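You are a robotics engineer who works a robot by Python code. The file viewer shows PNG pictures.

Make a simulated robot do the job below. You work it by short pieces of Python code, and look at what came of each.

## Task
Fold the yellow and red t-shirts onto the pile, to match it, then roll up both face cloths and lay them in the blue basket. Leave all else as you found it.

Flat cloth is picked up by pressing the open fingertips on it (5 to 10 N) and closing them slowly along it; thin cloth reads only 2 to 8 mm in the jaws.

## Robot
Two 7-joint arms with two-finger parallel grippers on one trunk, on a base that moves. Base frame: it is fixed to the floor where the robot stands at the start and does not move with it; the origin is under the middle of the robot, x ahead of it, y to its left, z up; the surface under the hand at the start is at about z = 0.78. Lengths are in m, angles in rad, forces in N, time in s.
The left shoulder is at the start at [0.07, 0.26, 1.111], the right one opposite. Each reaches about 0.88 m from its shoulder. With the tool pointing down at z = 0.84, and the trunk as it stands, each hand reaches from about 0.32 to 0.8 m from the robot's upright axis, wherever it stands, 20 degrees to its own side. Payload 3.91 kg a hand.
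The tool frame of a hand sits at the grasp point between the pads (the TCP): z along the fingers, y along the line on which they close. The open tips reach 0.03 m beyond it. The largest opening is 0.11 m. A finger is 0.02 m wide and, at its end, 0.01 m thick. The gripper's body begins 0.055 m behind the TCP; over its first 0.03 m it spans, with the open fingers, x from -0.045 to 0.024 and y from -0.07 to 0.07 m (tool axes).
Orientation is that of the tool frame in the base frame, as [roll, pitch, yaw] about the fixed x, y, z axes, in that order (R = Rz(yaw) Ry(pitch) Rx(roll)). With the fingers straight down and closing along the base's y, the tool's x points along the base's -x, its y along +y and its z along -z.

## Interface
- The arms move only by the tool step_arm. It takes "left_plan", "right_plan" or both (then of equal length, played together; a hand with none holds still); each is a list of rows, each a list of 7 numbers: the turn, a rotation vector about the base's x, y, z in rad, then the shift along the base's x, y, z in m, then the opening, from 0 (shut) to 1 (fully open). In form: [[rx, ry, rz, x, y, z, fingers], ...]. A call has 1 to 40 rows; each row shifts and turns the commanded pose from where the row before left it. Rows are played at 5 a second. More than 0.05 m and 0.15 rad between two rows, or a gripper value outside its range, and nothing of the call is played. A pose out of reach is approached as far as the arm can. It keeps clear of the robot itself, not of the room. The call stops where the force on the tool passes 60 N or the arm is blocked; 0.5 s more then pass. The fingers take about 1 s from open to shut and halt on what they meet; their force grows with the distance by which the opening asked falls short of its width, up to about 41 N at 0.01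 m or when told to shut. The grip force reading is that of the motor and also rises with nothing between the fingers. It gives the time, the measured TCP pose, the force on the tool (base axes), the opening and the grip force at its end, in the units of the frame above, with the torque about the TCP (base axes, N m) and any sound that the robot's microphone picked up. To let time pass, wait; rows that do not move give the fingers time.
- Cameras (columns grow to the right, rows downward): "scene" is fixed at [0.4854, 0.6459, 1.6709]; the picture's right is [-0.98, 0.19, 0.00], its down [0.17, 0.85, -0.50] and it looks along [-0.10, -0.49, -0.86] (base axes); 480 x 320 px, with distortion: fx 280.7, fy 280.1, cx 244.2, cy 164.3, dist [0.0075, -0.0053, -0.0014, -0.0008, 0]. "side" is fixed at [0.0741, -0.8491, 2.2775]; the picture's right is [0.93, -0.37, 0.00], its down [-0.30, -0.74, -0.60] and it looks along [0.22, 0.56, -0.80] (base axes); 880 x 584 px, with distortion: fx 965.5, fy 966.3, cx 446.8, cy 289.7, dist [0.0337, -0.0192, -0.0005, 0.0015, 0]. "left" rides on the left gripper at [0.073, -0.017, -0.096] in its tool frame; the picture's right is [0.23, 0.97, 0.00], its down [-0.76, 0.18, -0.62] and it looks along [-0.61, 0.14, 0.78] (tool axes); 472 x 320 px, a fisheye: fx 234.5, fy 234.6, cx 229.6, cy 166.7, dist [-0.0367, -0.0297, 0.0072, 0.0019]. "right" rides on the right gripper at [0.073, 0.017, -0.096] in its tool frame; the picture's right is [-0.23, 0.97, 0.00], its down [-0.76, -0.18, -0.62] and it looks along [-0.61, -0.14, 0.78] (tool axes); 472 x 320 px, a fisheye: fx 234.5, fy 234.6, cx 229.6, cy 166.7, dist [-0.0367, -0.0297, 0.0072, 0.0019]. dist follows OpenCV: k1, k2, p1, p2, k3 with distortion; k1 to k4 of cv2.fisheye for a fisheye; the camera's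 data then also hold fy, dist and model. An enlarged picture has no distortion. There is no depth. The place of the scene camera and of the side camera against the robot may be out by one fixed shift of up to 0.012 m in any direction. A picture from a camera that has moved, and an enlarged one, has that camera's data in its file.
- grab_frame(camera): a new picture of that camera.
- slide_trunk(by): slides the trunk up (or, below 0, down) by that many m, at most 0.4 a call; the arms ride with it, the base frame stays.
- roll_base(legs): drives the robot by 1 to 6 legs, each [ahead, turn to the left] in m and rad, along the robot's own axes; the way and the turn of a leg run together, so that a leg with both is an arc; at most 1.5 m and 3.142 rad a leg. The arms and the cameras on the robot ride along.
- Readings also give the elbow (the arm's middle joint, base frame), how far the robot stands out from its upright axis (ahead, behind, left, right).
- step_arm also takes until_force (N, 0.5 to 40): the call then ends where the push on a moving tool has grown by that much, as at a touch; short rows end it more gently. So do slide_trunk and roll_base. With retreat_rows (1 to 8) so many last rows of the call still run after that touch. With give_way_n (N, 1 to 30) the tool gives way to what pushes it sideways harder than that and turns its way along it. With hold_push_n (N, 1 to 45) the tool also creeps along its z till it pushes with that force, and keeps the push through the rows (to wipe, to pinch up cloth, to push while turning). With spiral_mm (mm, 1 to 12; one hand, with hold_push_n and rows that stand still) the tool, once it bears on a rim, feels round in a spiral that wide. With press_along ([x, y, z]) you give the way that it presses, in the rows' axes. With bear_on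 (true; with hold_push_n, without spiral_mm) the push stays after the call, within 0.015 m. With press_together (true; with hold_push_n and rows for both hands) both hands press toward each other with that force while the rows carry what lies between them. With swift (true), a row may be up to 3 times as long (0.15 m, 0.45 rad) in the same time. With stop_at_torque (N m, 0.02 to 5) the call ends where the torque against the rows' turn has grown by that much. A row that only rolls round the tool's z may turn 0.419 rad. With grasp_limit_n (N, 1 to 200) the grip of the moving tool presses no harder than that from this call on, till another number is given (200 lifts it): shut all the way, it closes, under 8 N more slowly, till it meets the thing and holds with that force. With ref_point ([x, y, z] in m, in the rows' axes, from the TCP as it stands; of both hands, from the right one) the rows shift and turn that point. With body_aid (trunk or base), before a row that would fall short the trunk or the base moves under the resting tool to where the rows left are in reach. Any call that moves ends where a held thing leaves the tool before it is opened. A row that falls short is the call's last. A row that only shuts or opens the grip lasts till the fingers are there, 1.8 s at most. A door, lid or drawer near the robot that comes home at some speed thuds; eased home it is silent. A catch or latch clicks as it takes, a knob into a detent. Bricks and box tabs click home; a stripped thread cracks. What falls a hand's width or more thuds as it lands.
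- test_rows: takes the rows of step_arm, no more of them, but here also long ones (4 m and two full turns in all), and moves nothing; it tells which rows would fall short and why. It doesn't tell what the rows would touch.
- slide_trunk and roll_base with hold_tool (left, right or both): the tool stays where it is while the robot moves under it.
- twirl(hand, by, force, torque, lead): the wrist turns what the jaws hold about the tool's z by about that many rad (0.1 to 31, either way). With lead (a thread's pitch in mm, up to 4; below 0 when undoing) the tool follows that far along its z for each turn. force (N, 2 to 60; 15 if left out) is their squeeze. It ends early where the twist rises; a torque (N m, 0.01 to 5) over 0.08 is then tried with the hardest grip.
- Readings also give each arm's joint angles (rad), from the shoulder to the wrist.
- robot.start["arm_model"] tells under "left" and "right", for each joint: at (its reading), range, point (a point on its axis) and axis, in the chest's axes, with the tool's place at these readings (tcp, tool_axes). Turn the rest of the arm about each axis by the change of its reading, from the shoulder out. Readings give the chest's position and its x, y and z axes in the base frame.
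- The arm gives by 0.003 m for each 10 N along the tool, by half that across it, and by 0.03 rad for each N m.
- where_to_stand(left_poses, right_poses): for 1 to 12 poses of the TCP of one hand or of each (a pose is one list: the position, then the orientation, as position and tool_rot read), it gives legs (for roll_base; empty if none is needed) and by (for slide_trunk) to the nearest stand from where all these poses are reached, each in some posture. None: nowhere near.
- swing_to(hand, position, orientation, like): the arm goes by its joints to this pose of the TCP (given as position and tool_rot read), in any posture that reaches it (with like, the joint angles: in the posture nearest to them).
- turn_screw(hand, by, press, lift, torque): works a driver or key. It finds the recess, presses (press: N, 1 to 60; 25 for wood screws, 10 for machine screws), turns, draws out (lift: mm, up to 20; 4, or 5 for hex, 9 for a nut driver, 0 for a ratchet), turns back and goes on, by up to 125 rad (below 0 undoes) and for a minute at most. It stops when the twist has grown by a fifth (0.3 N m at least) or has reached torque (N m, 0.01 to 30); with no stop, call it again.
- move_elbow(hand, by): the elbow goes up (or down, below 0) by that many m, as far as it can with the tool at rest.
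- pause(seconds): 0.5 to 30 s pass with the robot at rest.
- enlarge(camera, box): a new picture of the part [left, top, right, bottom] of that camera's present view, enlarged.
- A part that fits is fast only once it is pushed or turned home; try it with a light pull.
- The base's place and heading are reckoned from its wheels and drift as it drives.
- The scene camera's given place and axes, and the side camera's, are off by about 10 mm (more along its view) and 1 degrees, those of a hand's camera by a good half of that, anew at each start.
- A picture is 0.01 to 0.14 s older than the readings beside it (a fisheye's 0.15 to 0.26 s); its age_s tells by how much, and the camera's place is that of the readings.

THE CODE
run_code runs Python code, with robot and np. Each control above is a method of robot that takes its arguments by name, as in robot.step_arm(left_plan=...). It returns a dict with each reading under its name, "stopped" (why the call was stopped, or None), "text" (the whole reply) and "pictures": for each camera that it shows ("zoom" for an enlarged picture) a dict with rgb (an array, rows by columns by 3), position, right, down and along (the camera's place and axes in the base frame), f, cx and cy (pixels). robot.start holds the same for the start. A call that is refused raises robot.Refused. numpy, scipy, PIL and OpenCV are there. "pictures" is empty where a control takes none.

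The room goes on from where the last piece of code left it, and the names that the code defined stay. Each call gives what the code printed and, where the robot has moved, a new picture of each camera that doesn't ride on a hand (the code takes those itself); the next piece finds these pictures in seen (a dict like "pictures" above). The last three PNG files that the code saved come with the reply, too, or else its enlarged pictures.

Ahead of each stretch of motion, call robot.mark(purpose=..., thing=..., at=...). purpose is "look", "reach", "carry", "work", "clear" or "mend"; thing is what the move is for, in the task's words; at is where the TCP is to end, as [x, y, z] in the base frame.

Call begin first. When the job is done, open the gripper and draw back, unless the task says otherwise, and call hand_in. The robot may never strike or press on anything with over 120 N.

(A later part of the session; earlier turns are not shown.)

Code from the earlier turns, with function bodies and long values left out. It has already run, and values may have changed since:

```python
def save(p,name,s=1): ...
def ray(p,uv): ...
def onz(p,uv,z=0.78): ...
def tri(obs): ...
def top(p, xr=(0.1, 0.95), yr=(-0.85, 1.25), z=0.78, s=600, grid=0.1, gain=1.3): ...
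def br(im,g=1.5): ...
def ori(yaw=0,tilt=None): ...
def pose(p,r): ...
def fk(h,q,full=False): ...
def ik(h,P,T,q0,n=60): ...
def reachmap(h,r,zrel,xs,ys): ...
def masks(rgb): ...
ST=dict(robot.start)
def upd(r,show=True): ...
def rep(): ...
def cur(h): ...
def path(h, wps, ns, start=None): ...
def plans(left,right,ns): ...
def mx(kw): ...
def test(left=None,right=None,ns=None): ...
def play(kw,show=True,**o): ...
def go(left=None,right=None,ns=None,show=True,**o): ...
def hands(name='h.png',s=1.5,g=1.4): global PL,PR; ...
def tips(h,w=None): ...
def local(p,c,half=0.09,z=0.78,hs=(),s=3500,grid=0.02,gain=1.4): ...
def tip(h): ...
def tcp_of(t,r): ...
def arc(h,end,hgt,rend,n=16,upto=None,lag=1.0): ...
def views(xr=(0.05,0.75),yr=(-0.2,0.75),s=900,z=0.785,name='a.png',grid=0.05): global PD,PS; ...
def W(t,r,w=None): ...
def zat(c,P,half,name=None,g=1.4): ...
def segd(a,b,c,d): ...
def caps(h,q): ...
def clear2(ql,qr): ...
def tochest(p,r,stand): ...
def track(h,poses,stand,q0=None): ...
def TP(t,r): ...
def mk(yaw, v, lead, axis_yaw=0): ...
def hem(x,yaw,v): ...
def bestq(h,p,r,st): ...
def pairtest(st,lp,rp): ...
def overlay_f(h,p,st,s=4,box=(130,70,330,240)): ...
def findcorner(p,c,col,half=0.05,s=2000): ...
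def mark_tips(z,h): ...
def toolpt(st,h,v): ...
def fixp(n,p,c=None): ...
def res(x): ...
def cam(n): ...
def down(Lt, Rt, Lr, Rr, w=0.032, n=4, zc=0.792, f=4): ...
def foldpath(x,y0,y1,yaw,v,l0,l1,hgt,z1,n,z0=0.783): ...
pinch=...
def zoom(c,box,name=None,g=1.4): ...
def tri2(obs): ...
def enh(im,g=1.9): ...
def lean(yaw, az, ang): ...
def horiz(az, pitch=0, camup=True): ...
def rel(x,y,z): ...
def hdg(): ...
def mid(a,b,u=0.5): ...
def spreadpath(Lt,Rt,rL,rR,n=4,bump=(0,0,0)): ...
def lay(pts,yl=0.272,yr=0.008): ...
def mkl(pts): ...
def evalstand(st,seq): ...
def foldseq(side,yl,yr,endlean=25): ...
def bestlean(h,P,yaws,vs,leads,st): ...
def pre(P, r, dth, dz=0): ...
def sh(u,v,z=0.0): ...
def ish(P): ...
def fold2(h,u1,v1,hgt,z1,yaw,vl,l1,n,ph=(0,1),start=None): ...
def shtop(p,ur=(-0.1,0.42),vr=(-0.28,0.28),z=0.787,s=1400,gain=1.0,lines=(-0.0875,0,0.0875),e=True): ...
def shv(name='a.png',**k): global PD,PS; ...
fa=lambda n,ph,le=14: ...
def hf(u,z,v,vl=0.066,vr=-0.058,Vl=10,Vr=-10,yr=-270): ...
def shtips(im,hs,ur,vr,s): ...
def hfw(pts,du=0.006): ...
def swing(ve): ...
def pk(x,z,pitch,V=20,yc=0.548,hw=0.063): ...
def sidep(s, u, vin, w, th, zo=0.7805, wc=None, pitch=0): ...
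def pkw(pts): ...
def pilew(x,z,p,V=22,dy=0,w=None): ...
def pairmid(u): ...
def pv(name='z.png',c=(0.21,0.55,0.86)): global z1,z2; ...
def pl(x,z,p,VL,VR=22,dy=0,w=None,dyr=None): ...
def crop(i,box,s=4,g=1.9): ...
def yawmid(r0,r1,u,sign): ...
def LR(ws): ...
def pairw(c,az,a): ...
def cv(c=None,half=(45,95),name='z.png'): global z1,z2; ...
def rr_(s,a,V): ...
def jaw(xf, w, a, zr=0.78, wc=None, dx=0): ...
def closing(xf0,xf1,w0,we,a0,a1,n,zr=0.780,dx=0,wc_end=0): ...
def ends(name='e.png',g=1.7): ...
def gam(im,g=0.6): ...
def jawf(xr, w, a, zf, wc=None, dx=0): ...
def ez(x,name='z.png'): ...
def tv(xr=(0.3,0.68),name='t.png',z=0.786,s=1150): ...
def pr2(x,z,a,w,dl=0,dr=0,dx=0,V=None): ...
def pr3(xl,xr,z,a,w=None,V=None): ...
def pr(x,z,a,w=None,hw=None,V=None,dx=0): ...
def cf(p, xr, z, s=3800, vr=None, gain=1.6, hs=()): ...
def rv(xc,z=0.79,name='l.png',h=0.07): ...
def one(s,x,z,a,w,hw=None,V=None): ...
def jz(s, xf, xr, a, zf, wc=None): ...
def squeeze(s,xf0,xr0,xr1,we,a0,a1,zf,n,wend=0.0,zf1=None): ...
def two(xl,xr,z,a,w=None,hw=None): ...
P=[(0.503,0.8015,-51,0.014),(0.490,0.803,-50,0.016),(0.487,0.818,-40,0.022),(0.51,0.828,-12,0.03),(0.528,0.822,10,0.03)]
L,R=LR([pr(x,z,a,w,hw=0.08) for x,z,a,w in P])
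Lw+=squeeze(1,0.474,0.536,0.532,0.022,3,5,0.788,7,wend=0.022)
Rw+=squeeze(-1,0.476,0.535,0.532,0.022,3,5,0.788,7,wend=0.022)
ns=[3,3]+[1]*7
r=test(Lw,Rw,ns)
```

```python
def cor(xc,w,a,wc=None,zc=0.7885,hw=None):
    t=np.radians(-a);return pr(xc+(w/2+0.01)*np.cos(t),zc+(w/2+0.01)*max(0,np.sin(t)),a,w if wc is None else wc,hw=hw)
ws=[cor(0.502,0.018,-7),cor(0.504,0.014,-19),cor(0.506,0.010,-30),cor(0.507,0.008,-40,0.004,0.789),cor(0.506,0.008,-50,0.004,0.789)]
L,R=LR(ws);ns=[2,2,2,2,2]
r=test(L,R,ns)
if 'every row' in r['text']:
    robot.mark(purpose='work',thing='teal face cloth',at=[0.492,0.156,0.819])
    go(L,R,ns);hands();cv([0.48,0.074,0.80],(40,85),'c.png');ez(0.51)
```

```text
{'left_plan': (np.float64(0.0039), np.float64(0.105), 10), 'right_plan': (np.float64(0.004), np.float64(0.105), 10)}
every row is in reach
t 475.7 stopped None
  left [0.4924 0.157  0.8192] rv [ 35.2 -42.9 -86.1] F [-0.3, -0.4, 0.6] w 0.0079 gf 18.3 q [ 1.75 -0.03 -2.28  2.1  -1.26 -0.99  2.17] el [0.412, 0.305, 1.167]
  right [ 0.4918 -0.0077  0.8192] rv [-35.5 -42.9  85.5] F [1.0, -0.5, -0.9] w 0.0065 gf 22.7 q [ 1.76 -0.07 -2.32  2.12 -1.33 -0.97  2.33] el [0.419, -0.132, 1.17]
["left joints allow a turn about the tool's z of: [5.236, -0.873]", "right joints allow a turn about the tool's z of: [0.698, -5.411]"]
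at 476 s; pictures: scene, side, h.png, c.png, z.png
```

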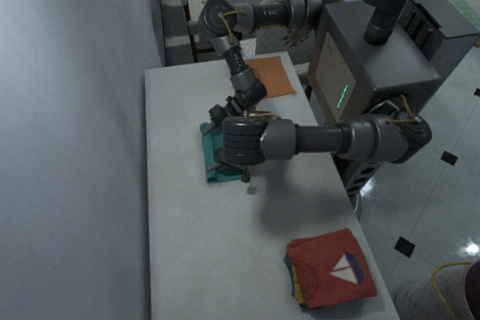

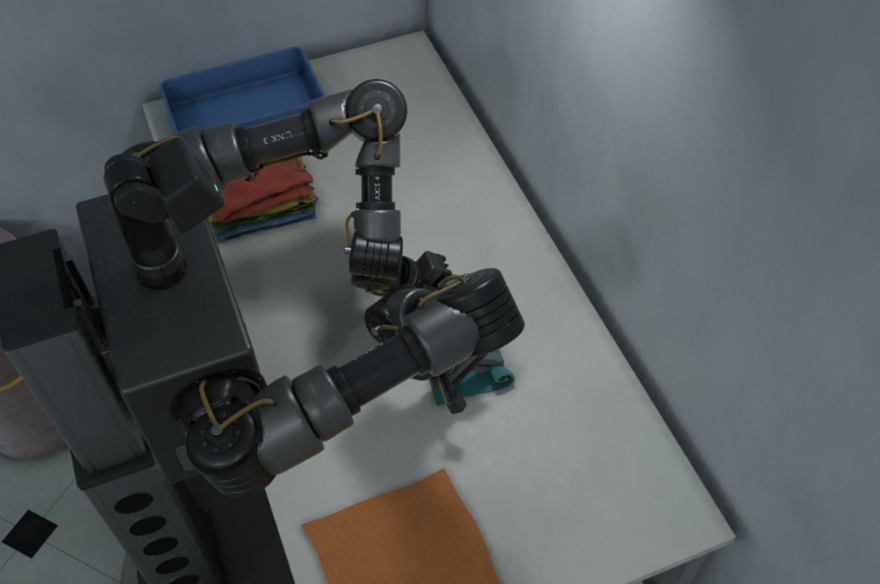

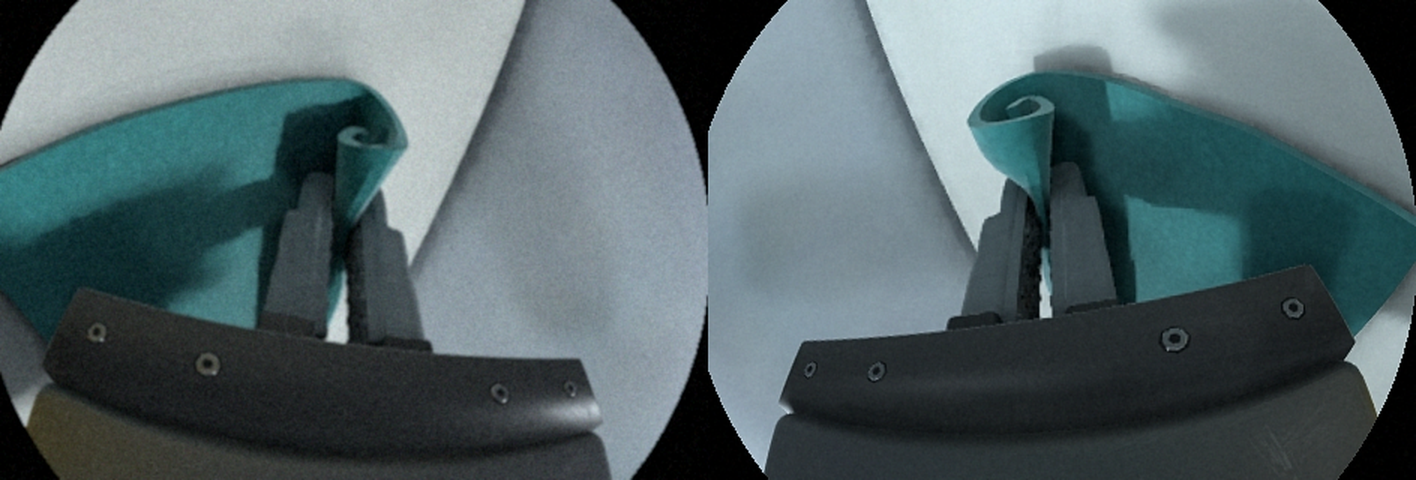

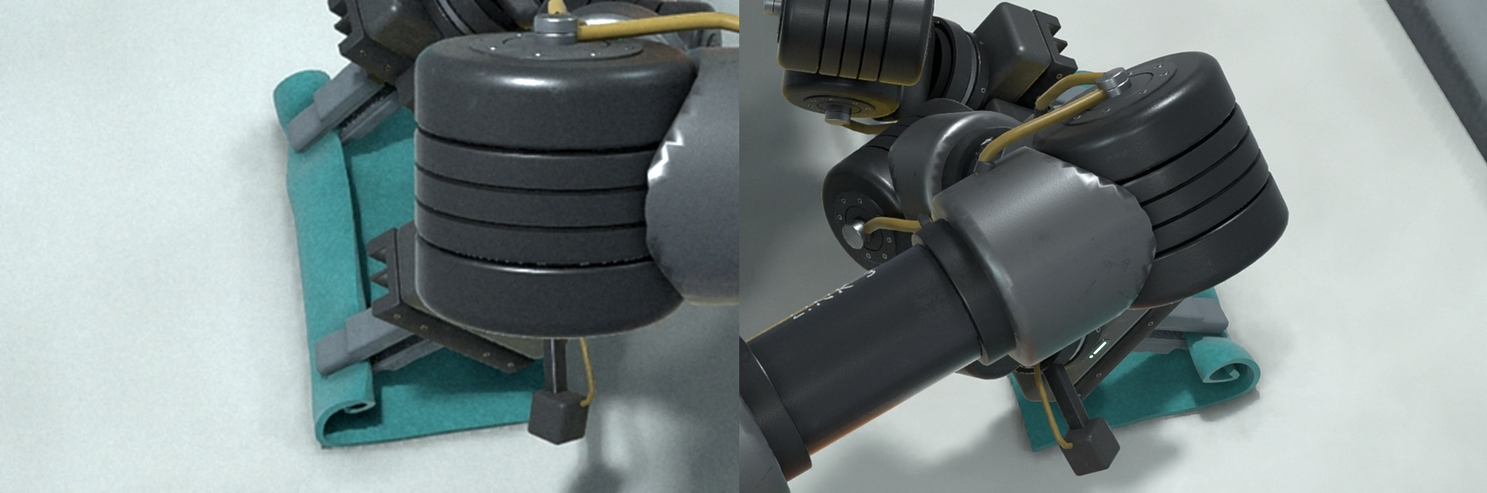

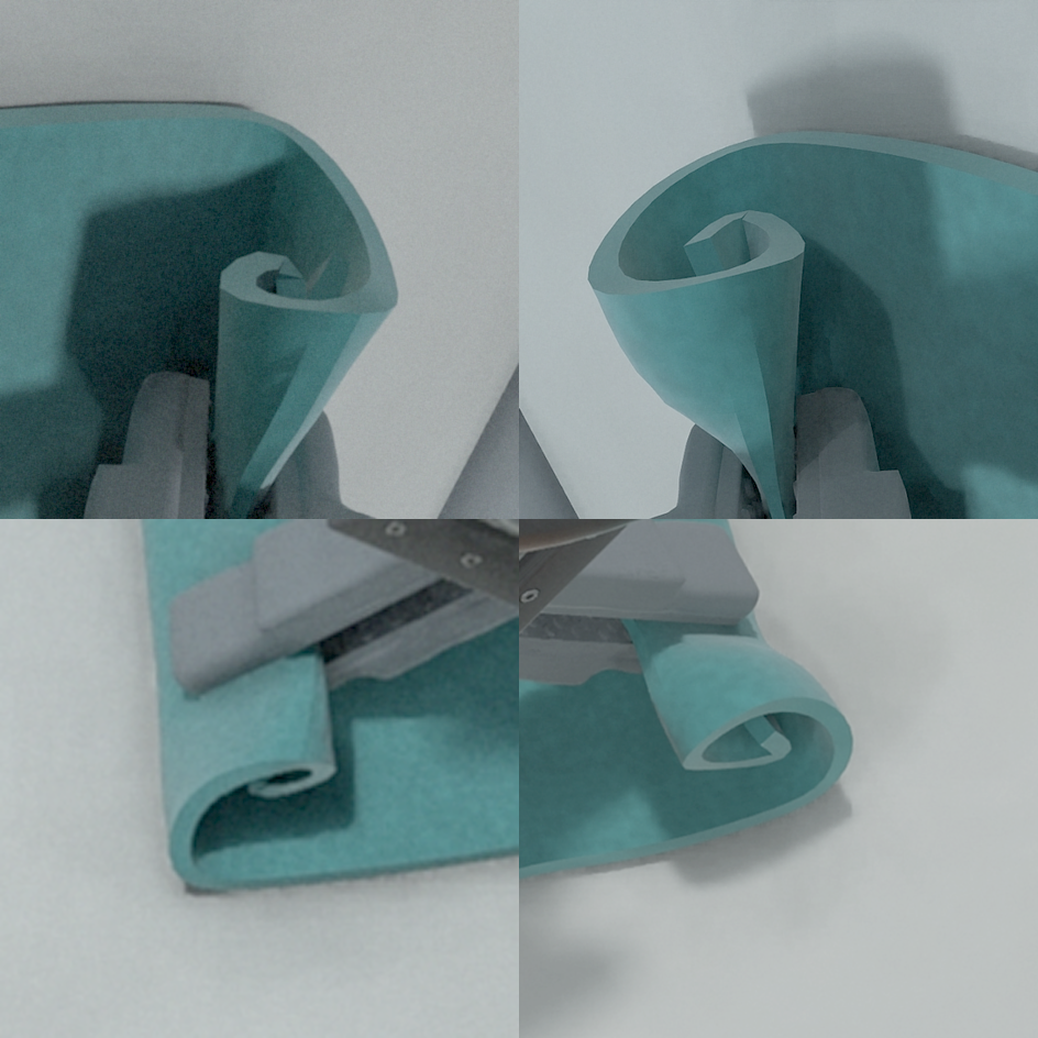

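```python
P=[(0.519,0.804,-48,0.019),(0.505,0.817,-42,0.024),(0.494,0.832,-30,0.028),(0.505,0.836,-10,0.03),(0.522,0.824,8,0.032)]
L,R=LR([pr(x,z,a,w) for x,z,a,w in P]);ns=[2,2,2,3,3]
r=test(L,R,ns)
if 'every row' in r['text']:
    robot.mark(purpose='reach',thing='teal face cloth',at=[0.526,0.154,0.854])
    go(L,R,ns);hands();rv(0.47,0.792,h=0.09);ez(0.51)
```

```text
{'left_plan': (np.float64(0.0113), np.float64(0.117), 12), 'right_plan': (np.float64(0.0113), np.float64(0.117), 12)}
every row is in reach
t 478.7 stopped None
  left [0.5253 0.1546 0.853 ] rv [ -6.2   6.2 -90.1] F [0.1, 1.1, 0.5] w 0.031 gf 0.0 q [ 1.82  0.04 -2.1   1.34 -1.16  0.49  1.28] el [0.408, 0.327, 1.199]
  right [ 0.5269 -0.0057  0.8537] rv [ 6.4  6.2 90.1] F [0.4, 0.4, 0.1] w 0.0317 gf 0.1 q [ 1.83  0.08 -2.1   1.38 -1.14  0.48  1.32] el [0.417, -0.185, 1.202]
["left joints allow a turn about the tool's z of: [4.538, -1.745]", "right joints allow a turn about the tool's z of: [1.745, -4.538]"]
at 479 s; pictures: scene, side, h.png, l.png, z.png
```

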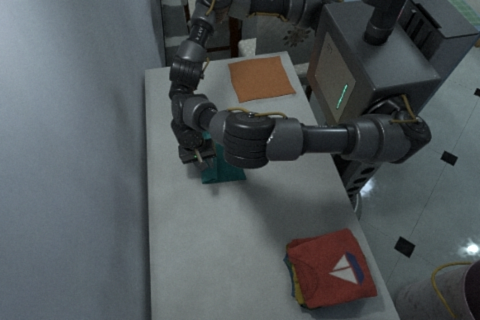

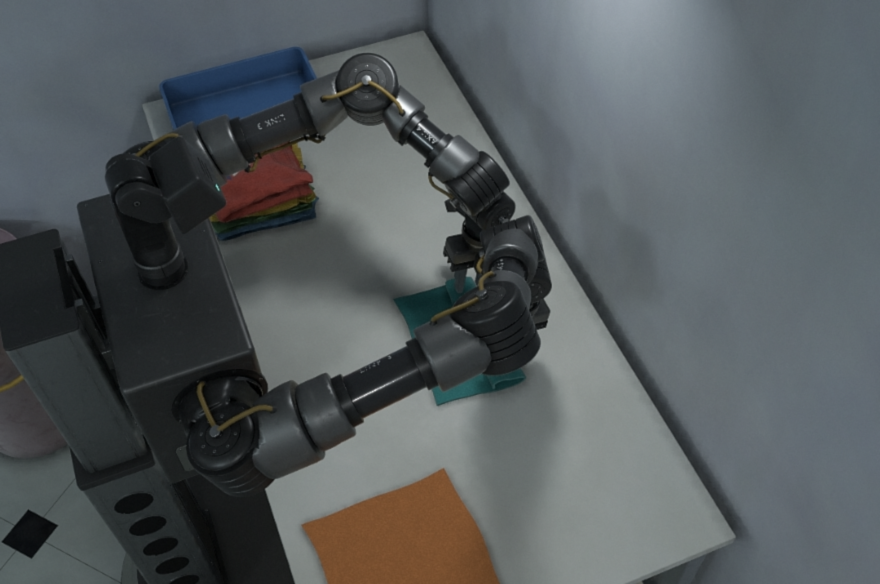

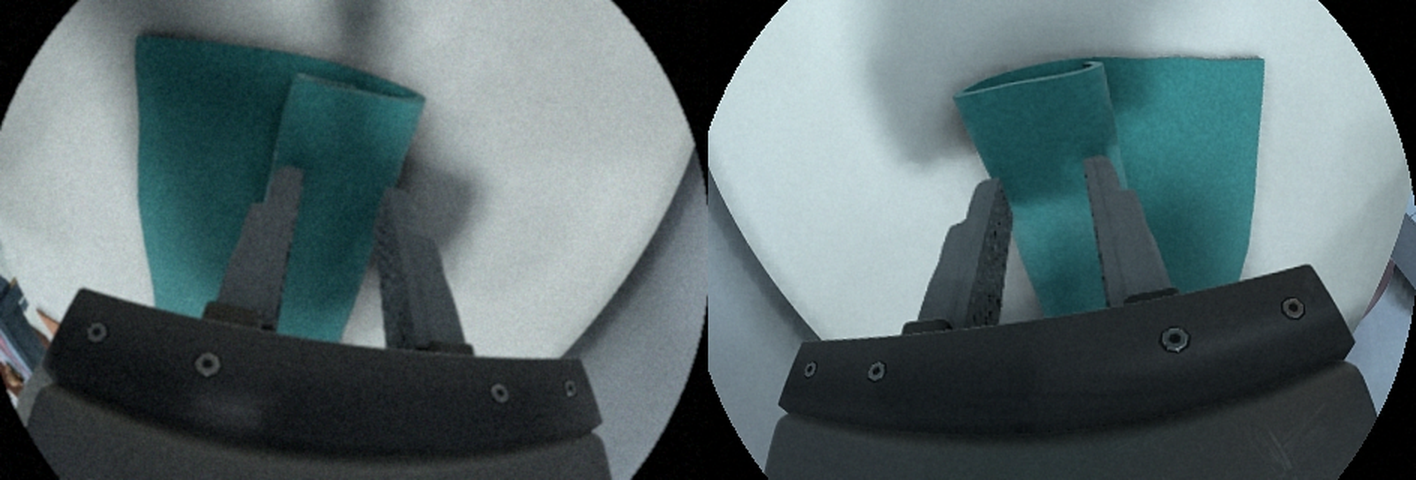

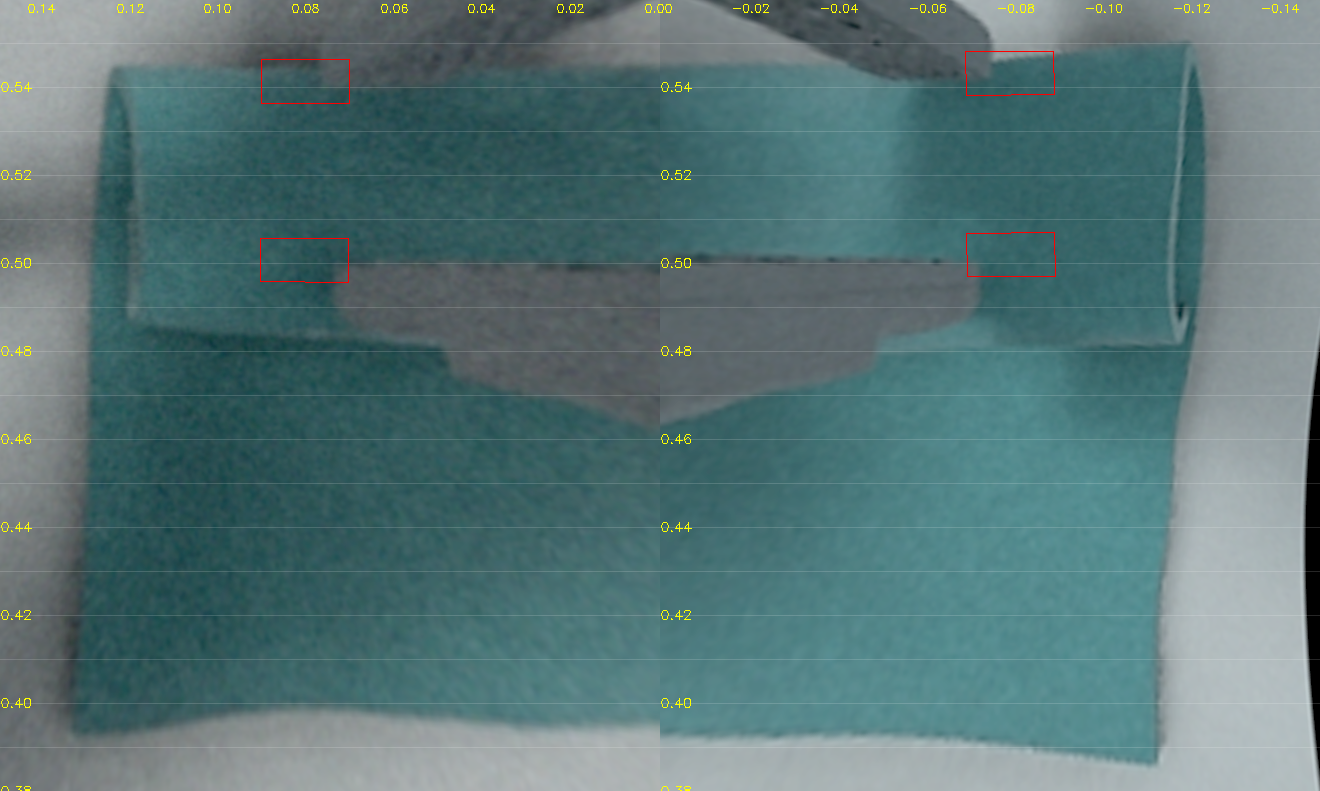

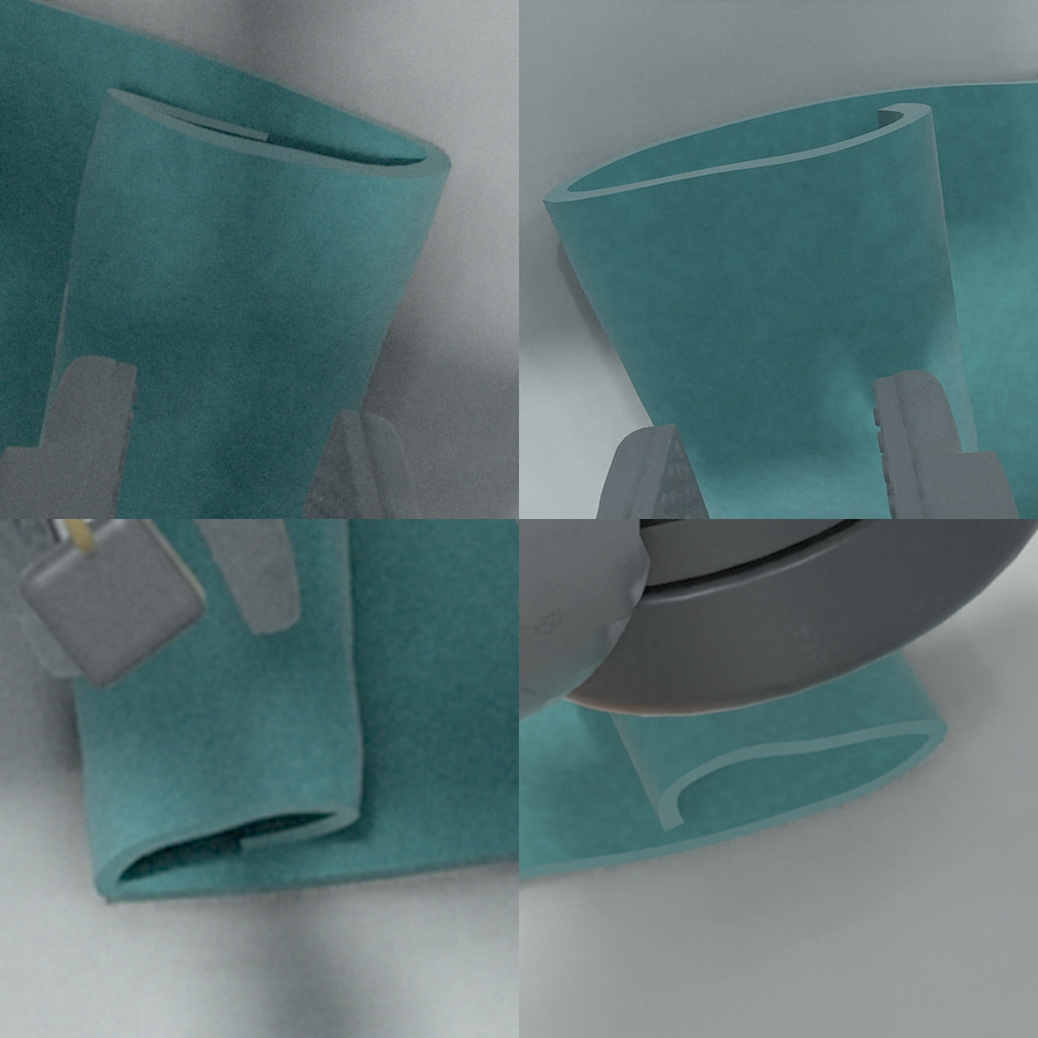

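```python
AZ,X0,YC=-2.5,0.3955,0.0845
L,R=LR([pr(0.455,0.822,2,0.04),pr(0.4255,0.806,0,0.04),pr(0.4255,0.791,0,0.04)]);ns=[3,2,2]
r=test(L,R,ns)
if 'every row' in r['text']:
    robot.mark(purpose='mend',thing='teal face cloth',at=[0.429,0.163,0.814])
    go(L,R,ns,show=False)
    L,R=LR([pr(0.4255,0.778,0,0.04)]);go(L,R,[3],until_force=4)
    hands();rv(0.43,0.785)
```

```text
{'left_plan': (np.float64(0.0248), np.float64(0.037), 7), 'right_plan': (np.float64(0.0289), np.float64(0.038), 7)}
every row is in reach
t 481.7 stopped stopped in row 3 (right hand): the force on the tool changed by as much as was asked; the commanded pose now lies on the row's line, as far along as the tool got
  left [0.4287 0.1627 0.8153] rv [  0.1   0.1 -92.4] F [0.5, 0.8, 1.3] w 0.04 gf 0.1 q [ 1.78  0.16 -2.03  1.89 -1.1   0.07  1.64] el [0.408, 0.373, 1.185]
  right [0.4211 0.0027 0.8146] rv [-0.2 -0.4 87.1] F [0.4, 0.0, 2.0] w 0.04 gf 0.1 q [ 1.77  0.15 -2.02  1.92 -1.12  0.04  1.81] el [0.42, -0.21, 1.182]
STOP: stopped in row 3 (right hand): the force on the tool changed by as much as was asked; the commanded pose now lies on the row's line, as far along as the tool got
["left joints allow a turn about the tool's z of: [4.712, -1.396]", "right joints allow a turn about the tool's z of: [1.222, -4.887]", "stopped in row 3 (right hand): the force on the tool changed by as much as was asked; the commanded pose now lies on the row's line, as far along as the tool got"]
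at 482 s; pictures: scene, side, h.png, l.png
```

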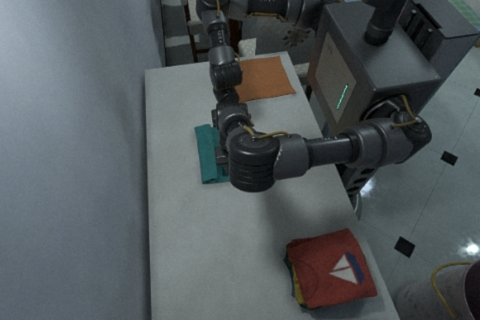

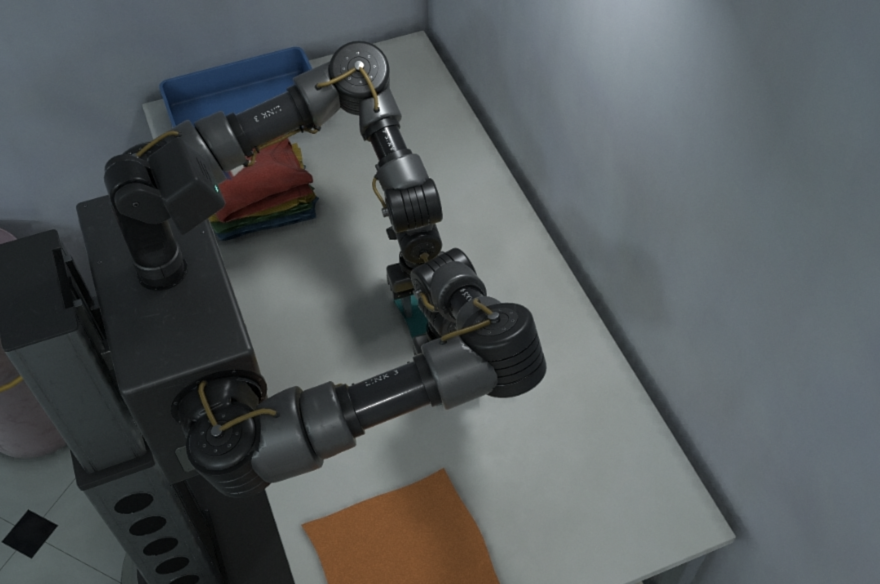

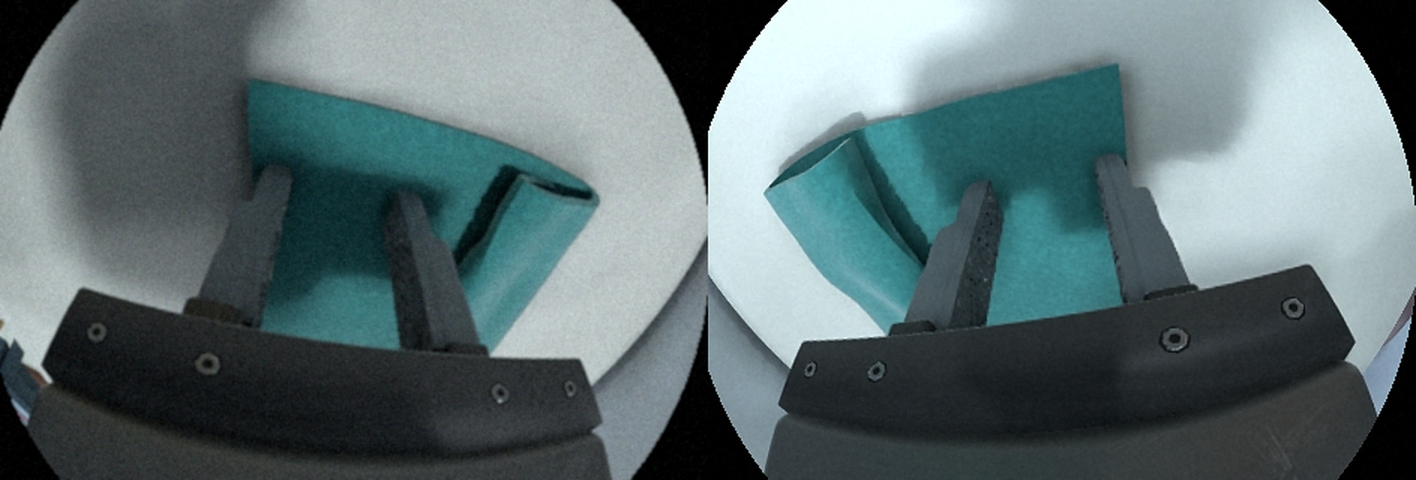

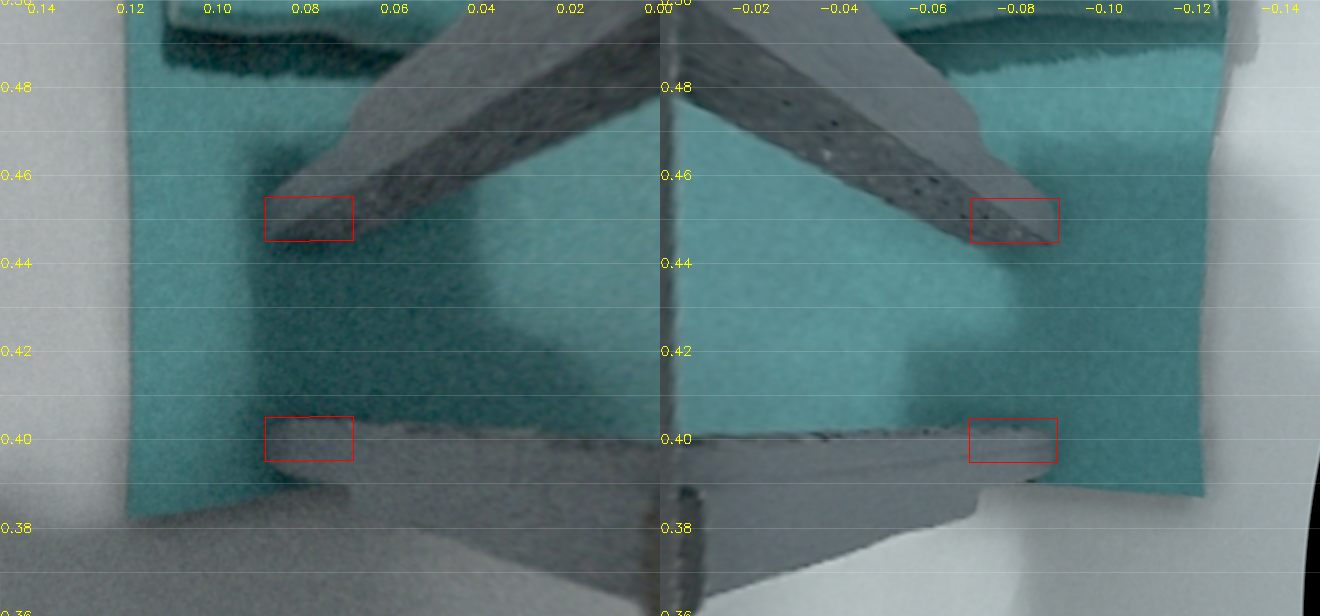

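```python
robot.mark(purpose='mend',thing='teal face cloth',at=[0.327,0.16,1.075])
r=pinch({'left':None,'right':None},n=8,pre=2,post=2)
ws=[];X0=0.425
for az,x,z,a in[(-2.5,0.425,0.82,0),(-2,0.43,0.90,0),(-1,0.40,0.99,2),(0,0.36,1.04,6),(0,0.322,1.045,10)]:
    AZ=az;YC=0.08;ws.append(pr(x,z,a,0,hw=0.0805))
L,R=LR(ws);ns=[2,3,4,3,3]
if min(ST['left_grip_width'],ST['right_grip_width'])>0.003:
    r=test(L,R,ns)
    if 'every row' in r['text']:
        go(L,R,ns);hands();cv([0.32,0.08,0.93],(60,130))
        a=zoom('left',[175,15,315,135]);b=zoom('right',[145,15,285,135])
        save(gam(np.hstack([a['rgb'],b['rgb']])),'z2.png',1.2)
```

```text
t 494.4 stopped None
  left [0.4281 0.1623 0.8144] rv [  0.3  -0.  -92.8] F [-1.4, 1.2, 7.5] w 0.004 gf 40.6 q [ 1.78  0.16 -2.03  1.89 -1.11  0.06  1.63] el [0.409, 0.372, 1.184]
  right [0.4214 0.0028 0.8136] rv [ 0.1 -0.4 87.3] F [1.0, -0.9, 6.8] w 0.0059 gf 5.8 q [ 1.77  0.15 -2.02  1.92 -1.11  0.04  1.8 ] el [0.421, -0.211, 1.181]
["left joints allow a turn about the tool's z of: [4.712, -1.396]", "right joints allow a turn about the tool's z of: [1.222, -4.887]"]
{'left_plan': (np.float64(0.0285), np.float64(0.024), 15), 'right_plan': (np.float64(0.0285), np.float64(0.024), 15)}
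every row is in reach
t 497.9 stopped None
  left [0.3275 0.1609 1.072 ] rv [ -7.8   7.9 -89.4] F [0.3, -0.5, 0.3] w 0.0038 gf 41.1 q [ 2.29  0.27 -1.7   2.1  -1.18  0.79  1.92] el [0.319, 0.41, 1.362]
  right [ 3.2730e-01 -3.0000e-04  1.0715e+00] rv [ 7.4  7.9 90. ] F [0.2, 1.5, -0.2] w 0.0056 gf 4.3 q [ 2.29  0.26 -1.69  2.11 -1.17  0.79  1.97] el [0.332, -0.251, 1.363]
["left joints allow a turn about the tool's z of: [4.887, -1.047]", "right joints allow a turn about the tool's z of: [1.047, -5.061]"]
at 500 s; pictures: scene, side, h.png, z.png, z2.png
```

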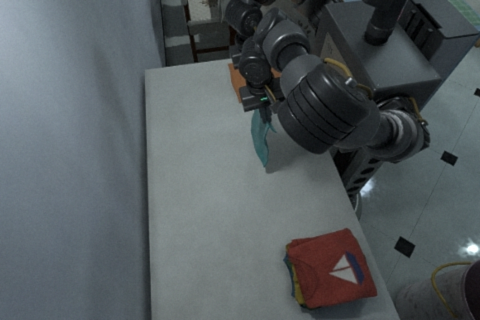

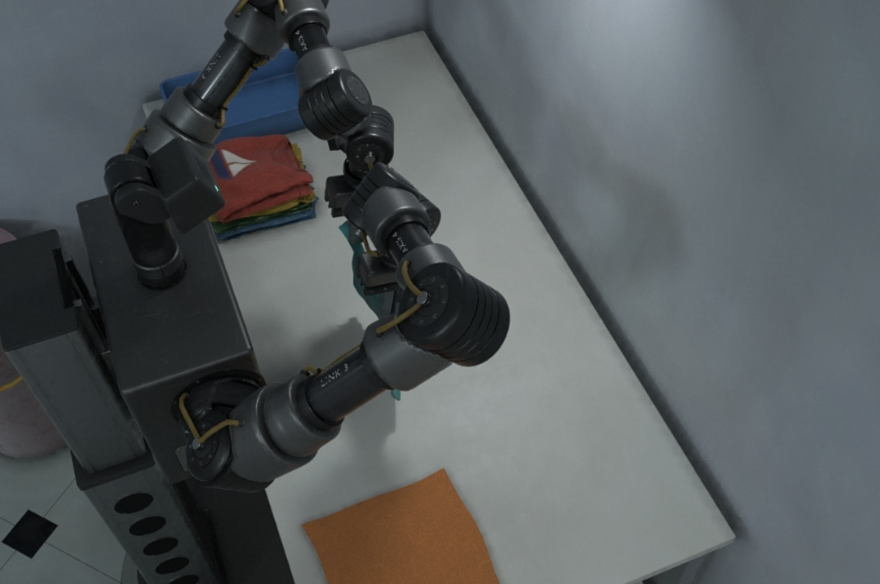

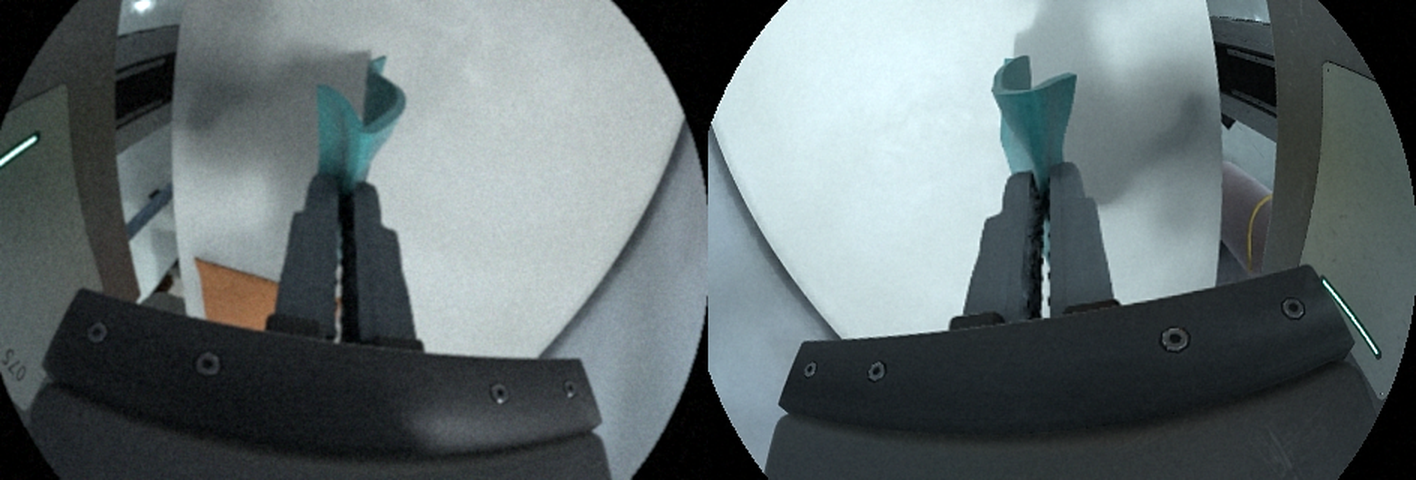

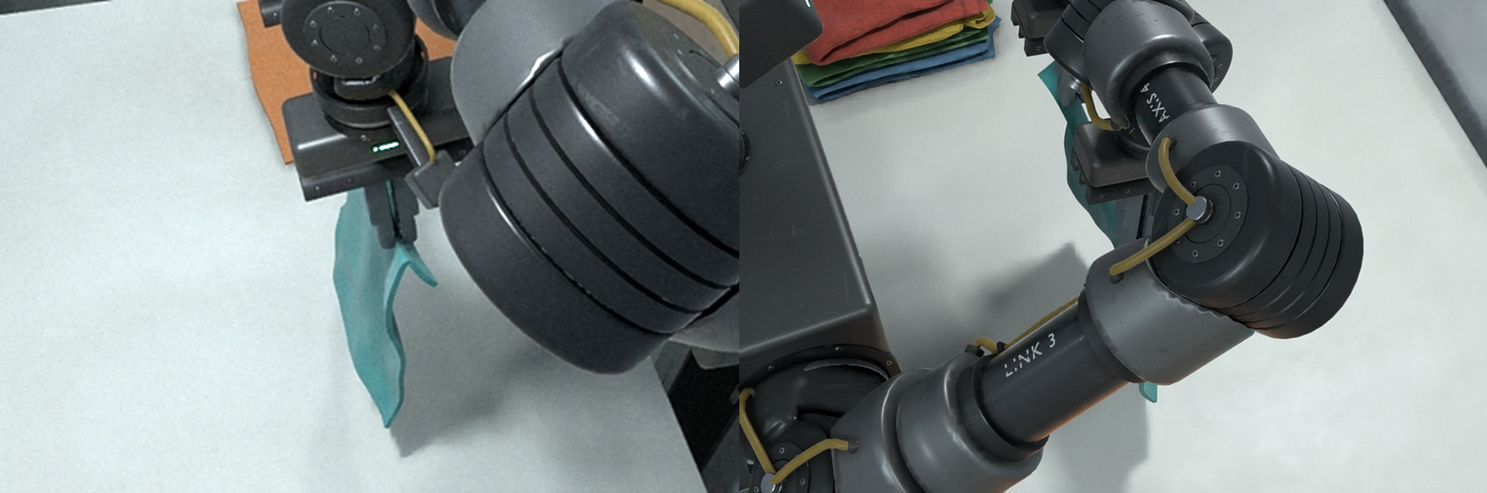

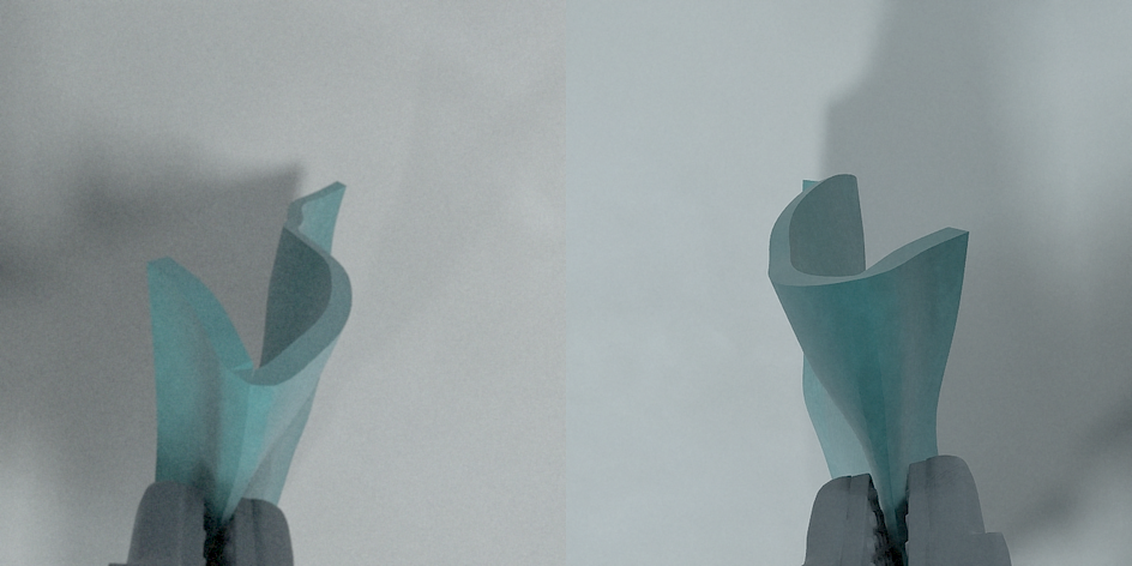

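```python
AZ=0;HW=0.0808
P=[(0.327,1.018,14),(0.372,0.976,14),(0.445,0.916,12),(0.512,0.865,6),(0.548,0.834,-10),(0.546,0.825,-30),(0.532,0.821,-50)]
L,R=LR([pr(x,z,a,0) for x,z,a in P]);ns=[2,3,4,4,3,3,3]
r=test(L,R,ns)
if 'every row' in r['text']:
    robot.mark(purpose='work',thing='teal face cloth',at=[0.509,0.163,0.84])
    go(L,R,ns);hands();cv([0.48,0.08,0.80],(40,85),'c.png');ez(0.52)
```

```text
{'left_plan': (np.float64(0.024), np.float64(0.117), 22), 'right_plan': (np.float64(0.024), np.float64(0.117), 22)}
every row is in reach
t 505.0 stopped None
  left [0.5093 0.1633 0.8406] rv [ 35.4 -42.9 -85.7] F [0.1, 0.4, 0.9] w 0.0038 gf 41.8 q [ 1.8   0.04 -2.25  2.09 -1.18 -0.94  2.05] el [0.41, 0.328, 1.187]
  right [ 0.5092 -0.0035  0.8394] rv [-35.3 -42.5  85.8] F [0.6, -1.9, -1.3] w 0.0054 gf 3.9 q [ 1.81 -0.01 -2.26  2.09 -1.25 -0.92  2.17] el [0.418, -0.154, 1.189]
["left joints allow a turn about the tool's z of: [5.061, -1.047]", "right joints allow a turn about the tool's z of: [0.873, -5.236]"]
at 505 s; pictures: scene, side, h.png, c.png, z.png
```

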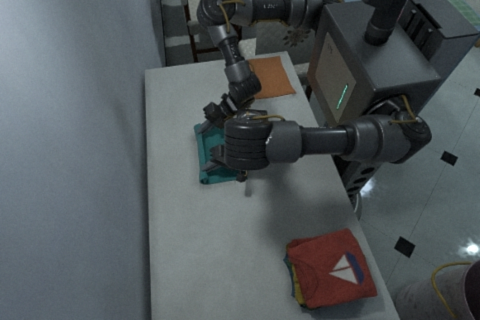

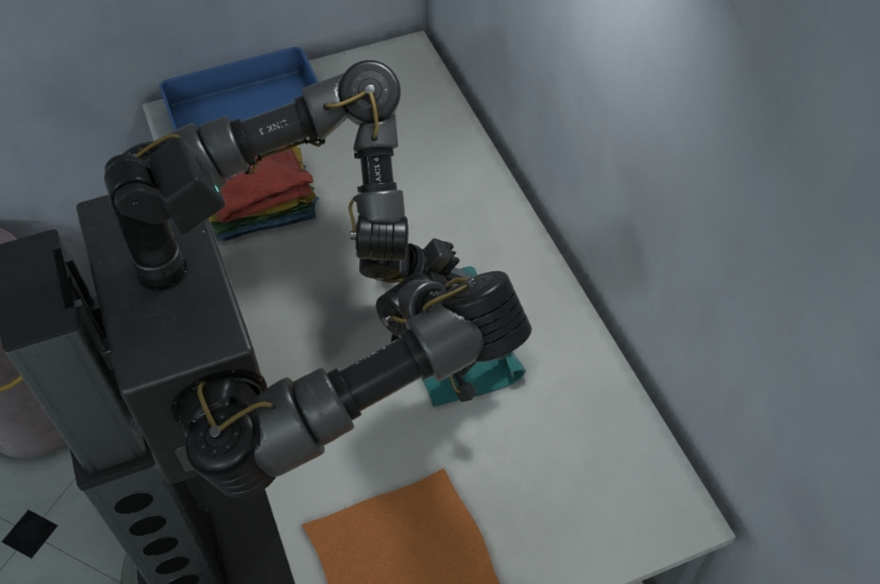

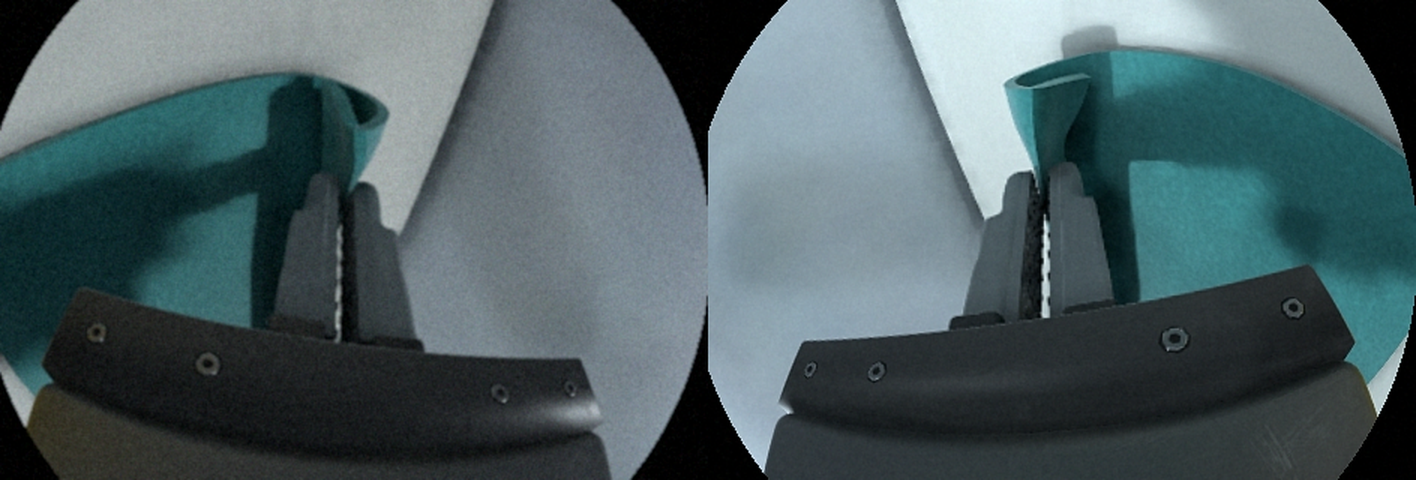

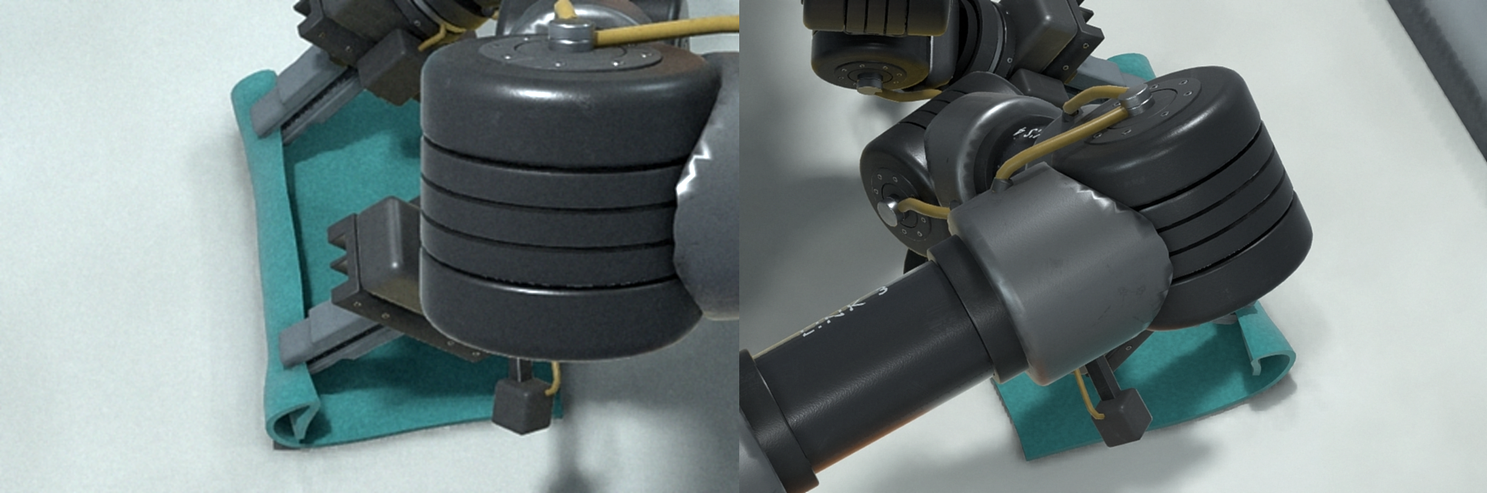

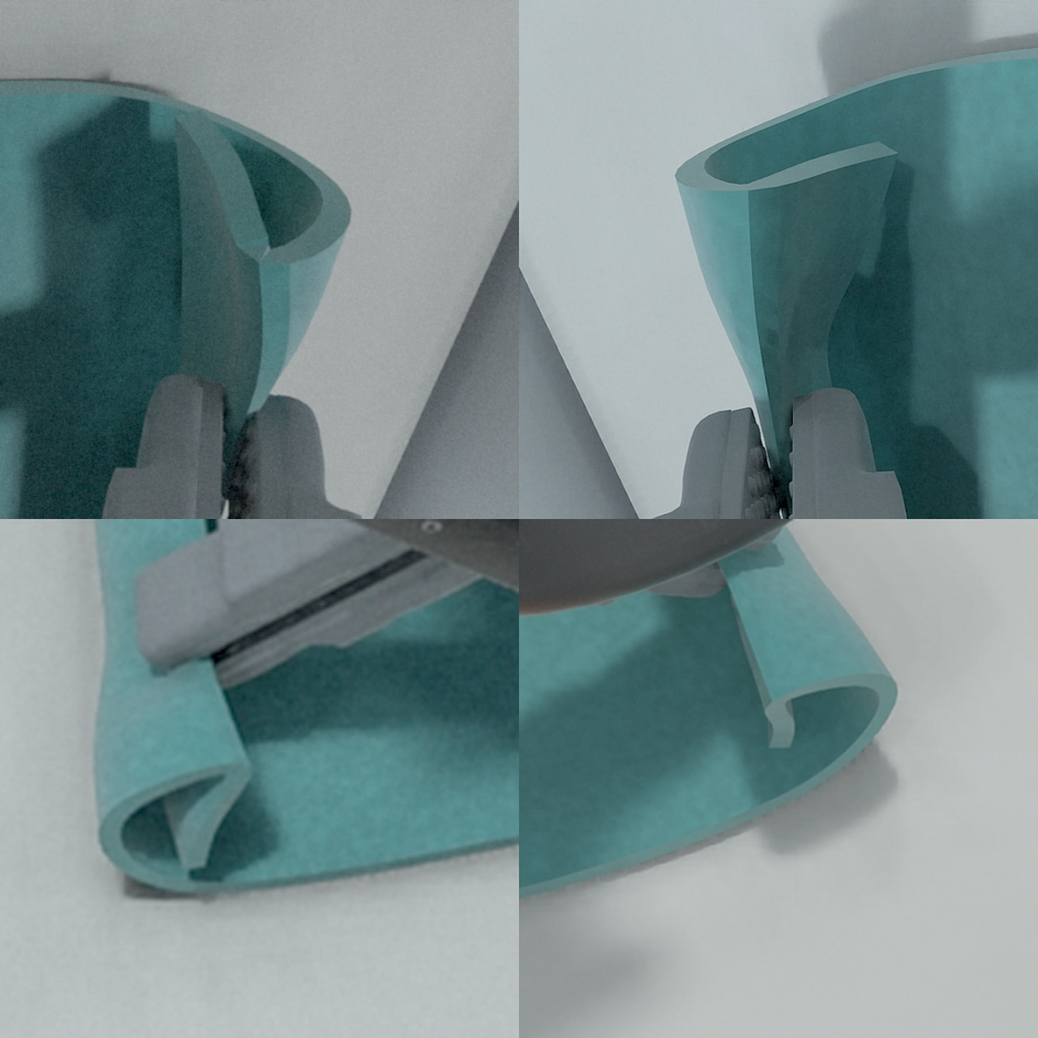

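```python
P=[(0.526,0.812,-51),(0.517,0.804,-51),(0.508,0.7995,-51)]
L,R=LR([pr(x,z,a,0) for x,z,a in P]);ns=[2,2,2]
r=test(L,R,ns)
if 'every row' in r['text']:
    robot.mark(purpose='work',thing='teal face cloth',at=[0.485,0.163,0.818])
    go(L,R,ns);hands();cv([0.49,0.08,0.80],(40,85),'c.png');ez(0.52)
```

```text
{'left_plan': (np.float64(0.0062), np.float64(0.01), 6), 'right_plan': (np.float64(0.0061), np.float64(0.012), 6)}
every row is in reach
t 506.9 stopped None
  left [0.4849 0.1633 0.8182] rv [ 36.3 -43.7 -85.9] F [-0.1, 0.1, 0.8] w 0.0038 gf 40.5 q [ 1.74 -0.06 -2.31  2.13 -1.34 -1.02  2.3 ] el [0.412, 0.293, 1.163]
  right [ 0.4849 -0.0041  0.8188] rv [-36.4 -44.1  85.8] F [0.6, -1.1, -0.9] w 0.0054 gf 4.4 q [ 1.79 -0.16 -2.4   2.14 -1.34 -0.98  2.46] el [0.411, -0.101, 1.177]
["left joints allow a turn about the tool's z of: [5.236, -0.698]", "right joints allow a turn about the tool's z of: [0.524, -5.411]"]
at 507 s; pictures: scene, side, h.png, c.png, z.png
```

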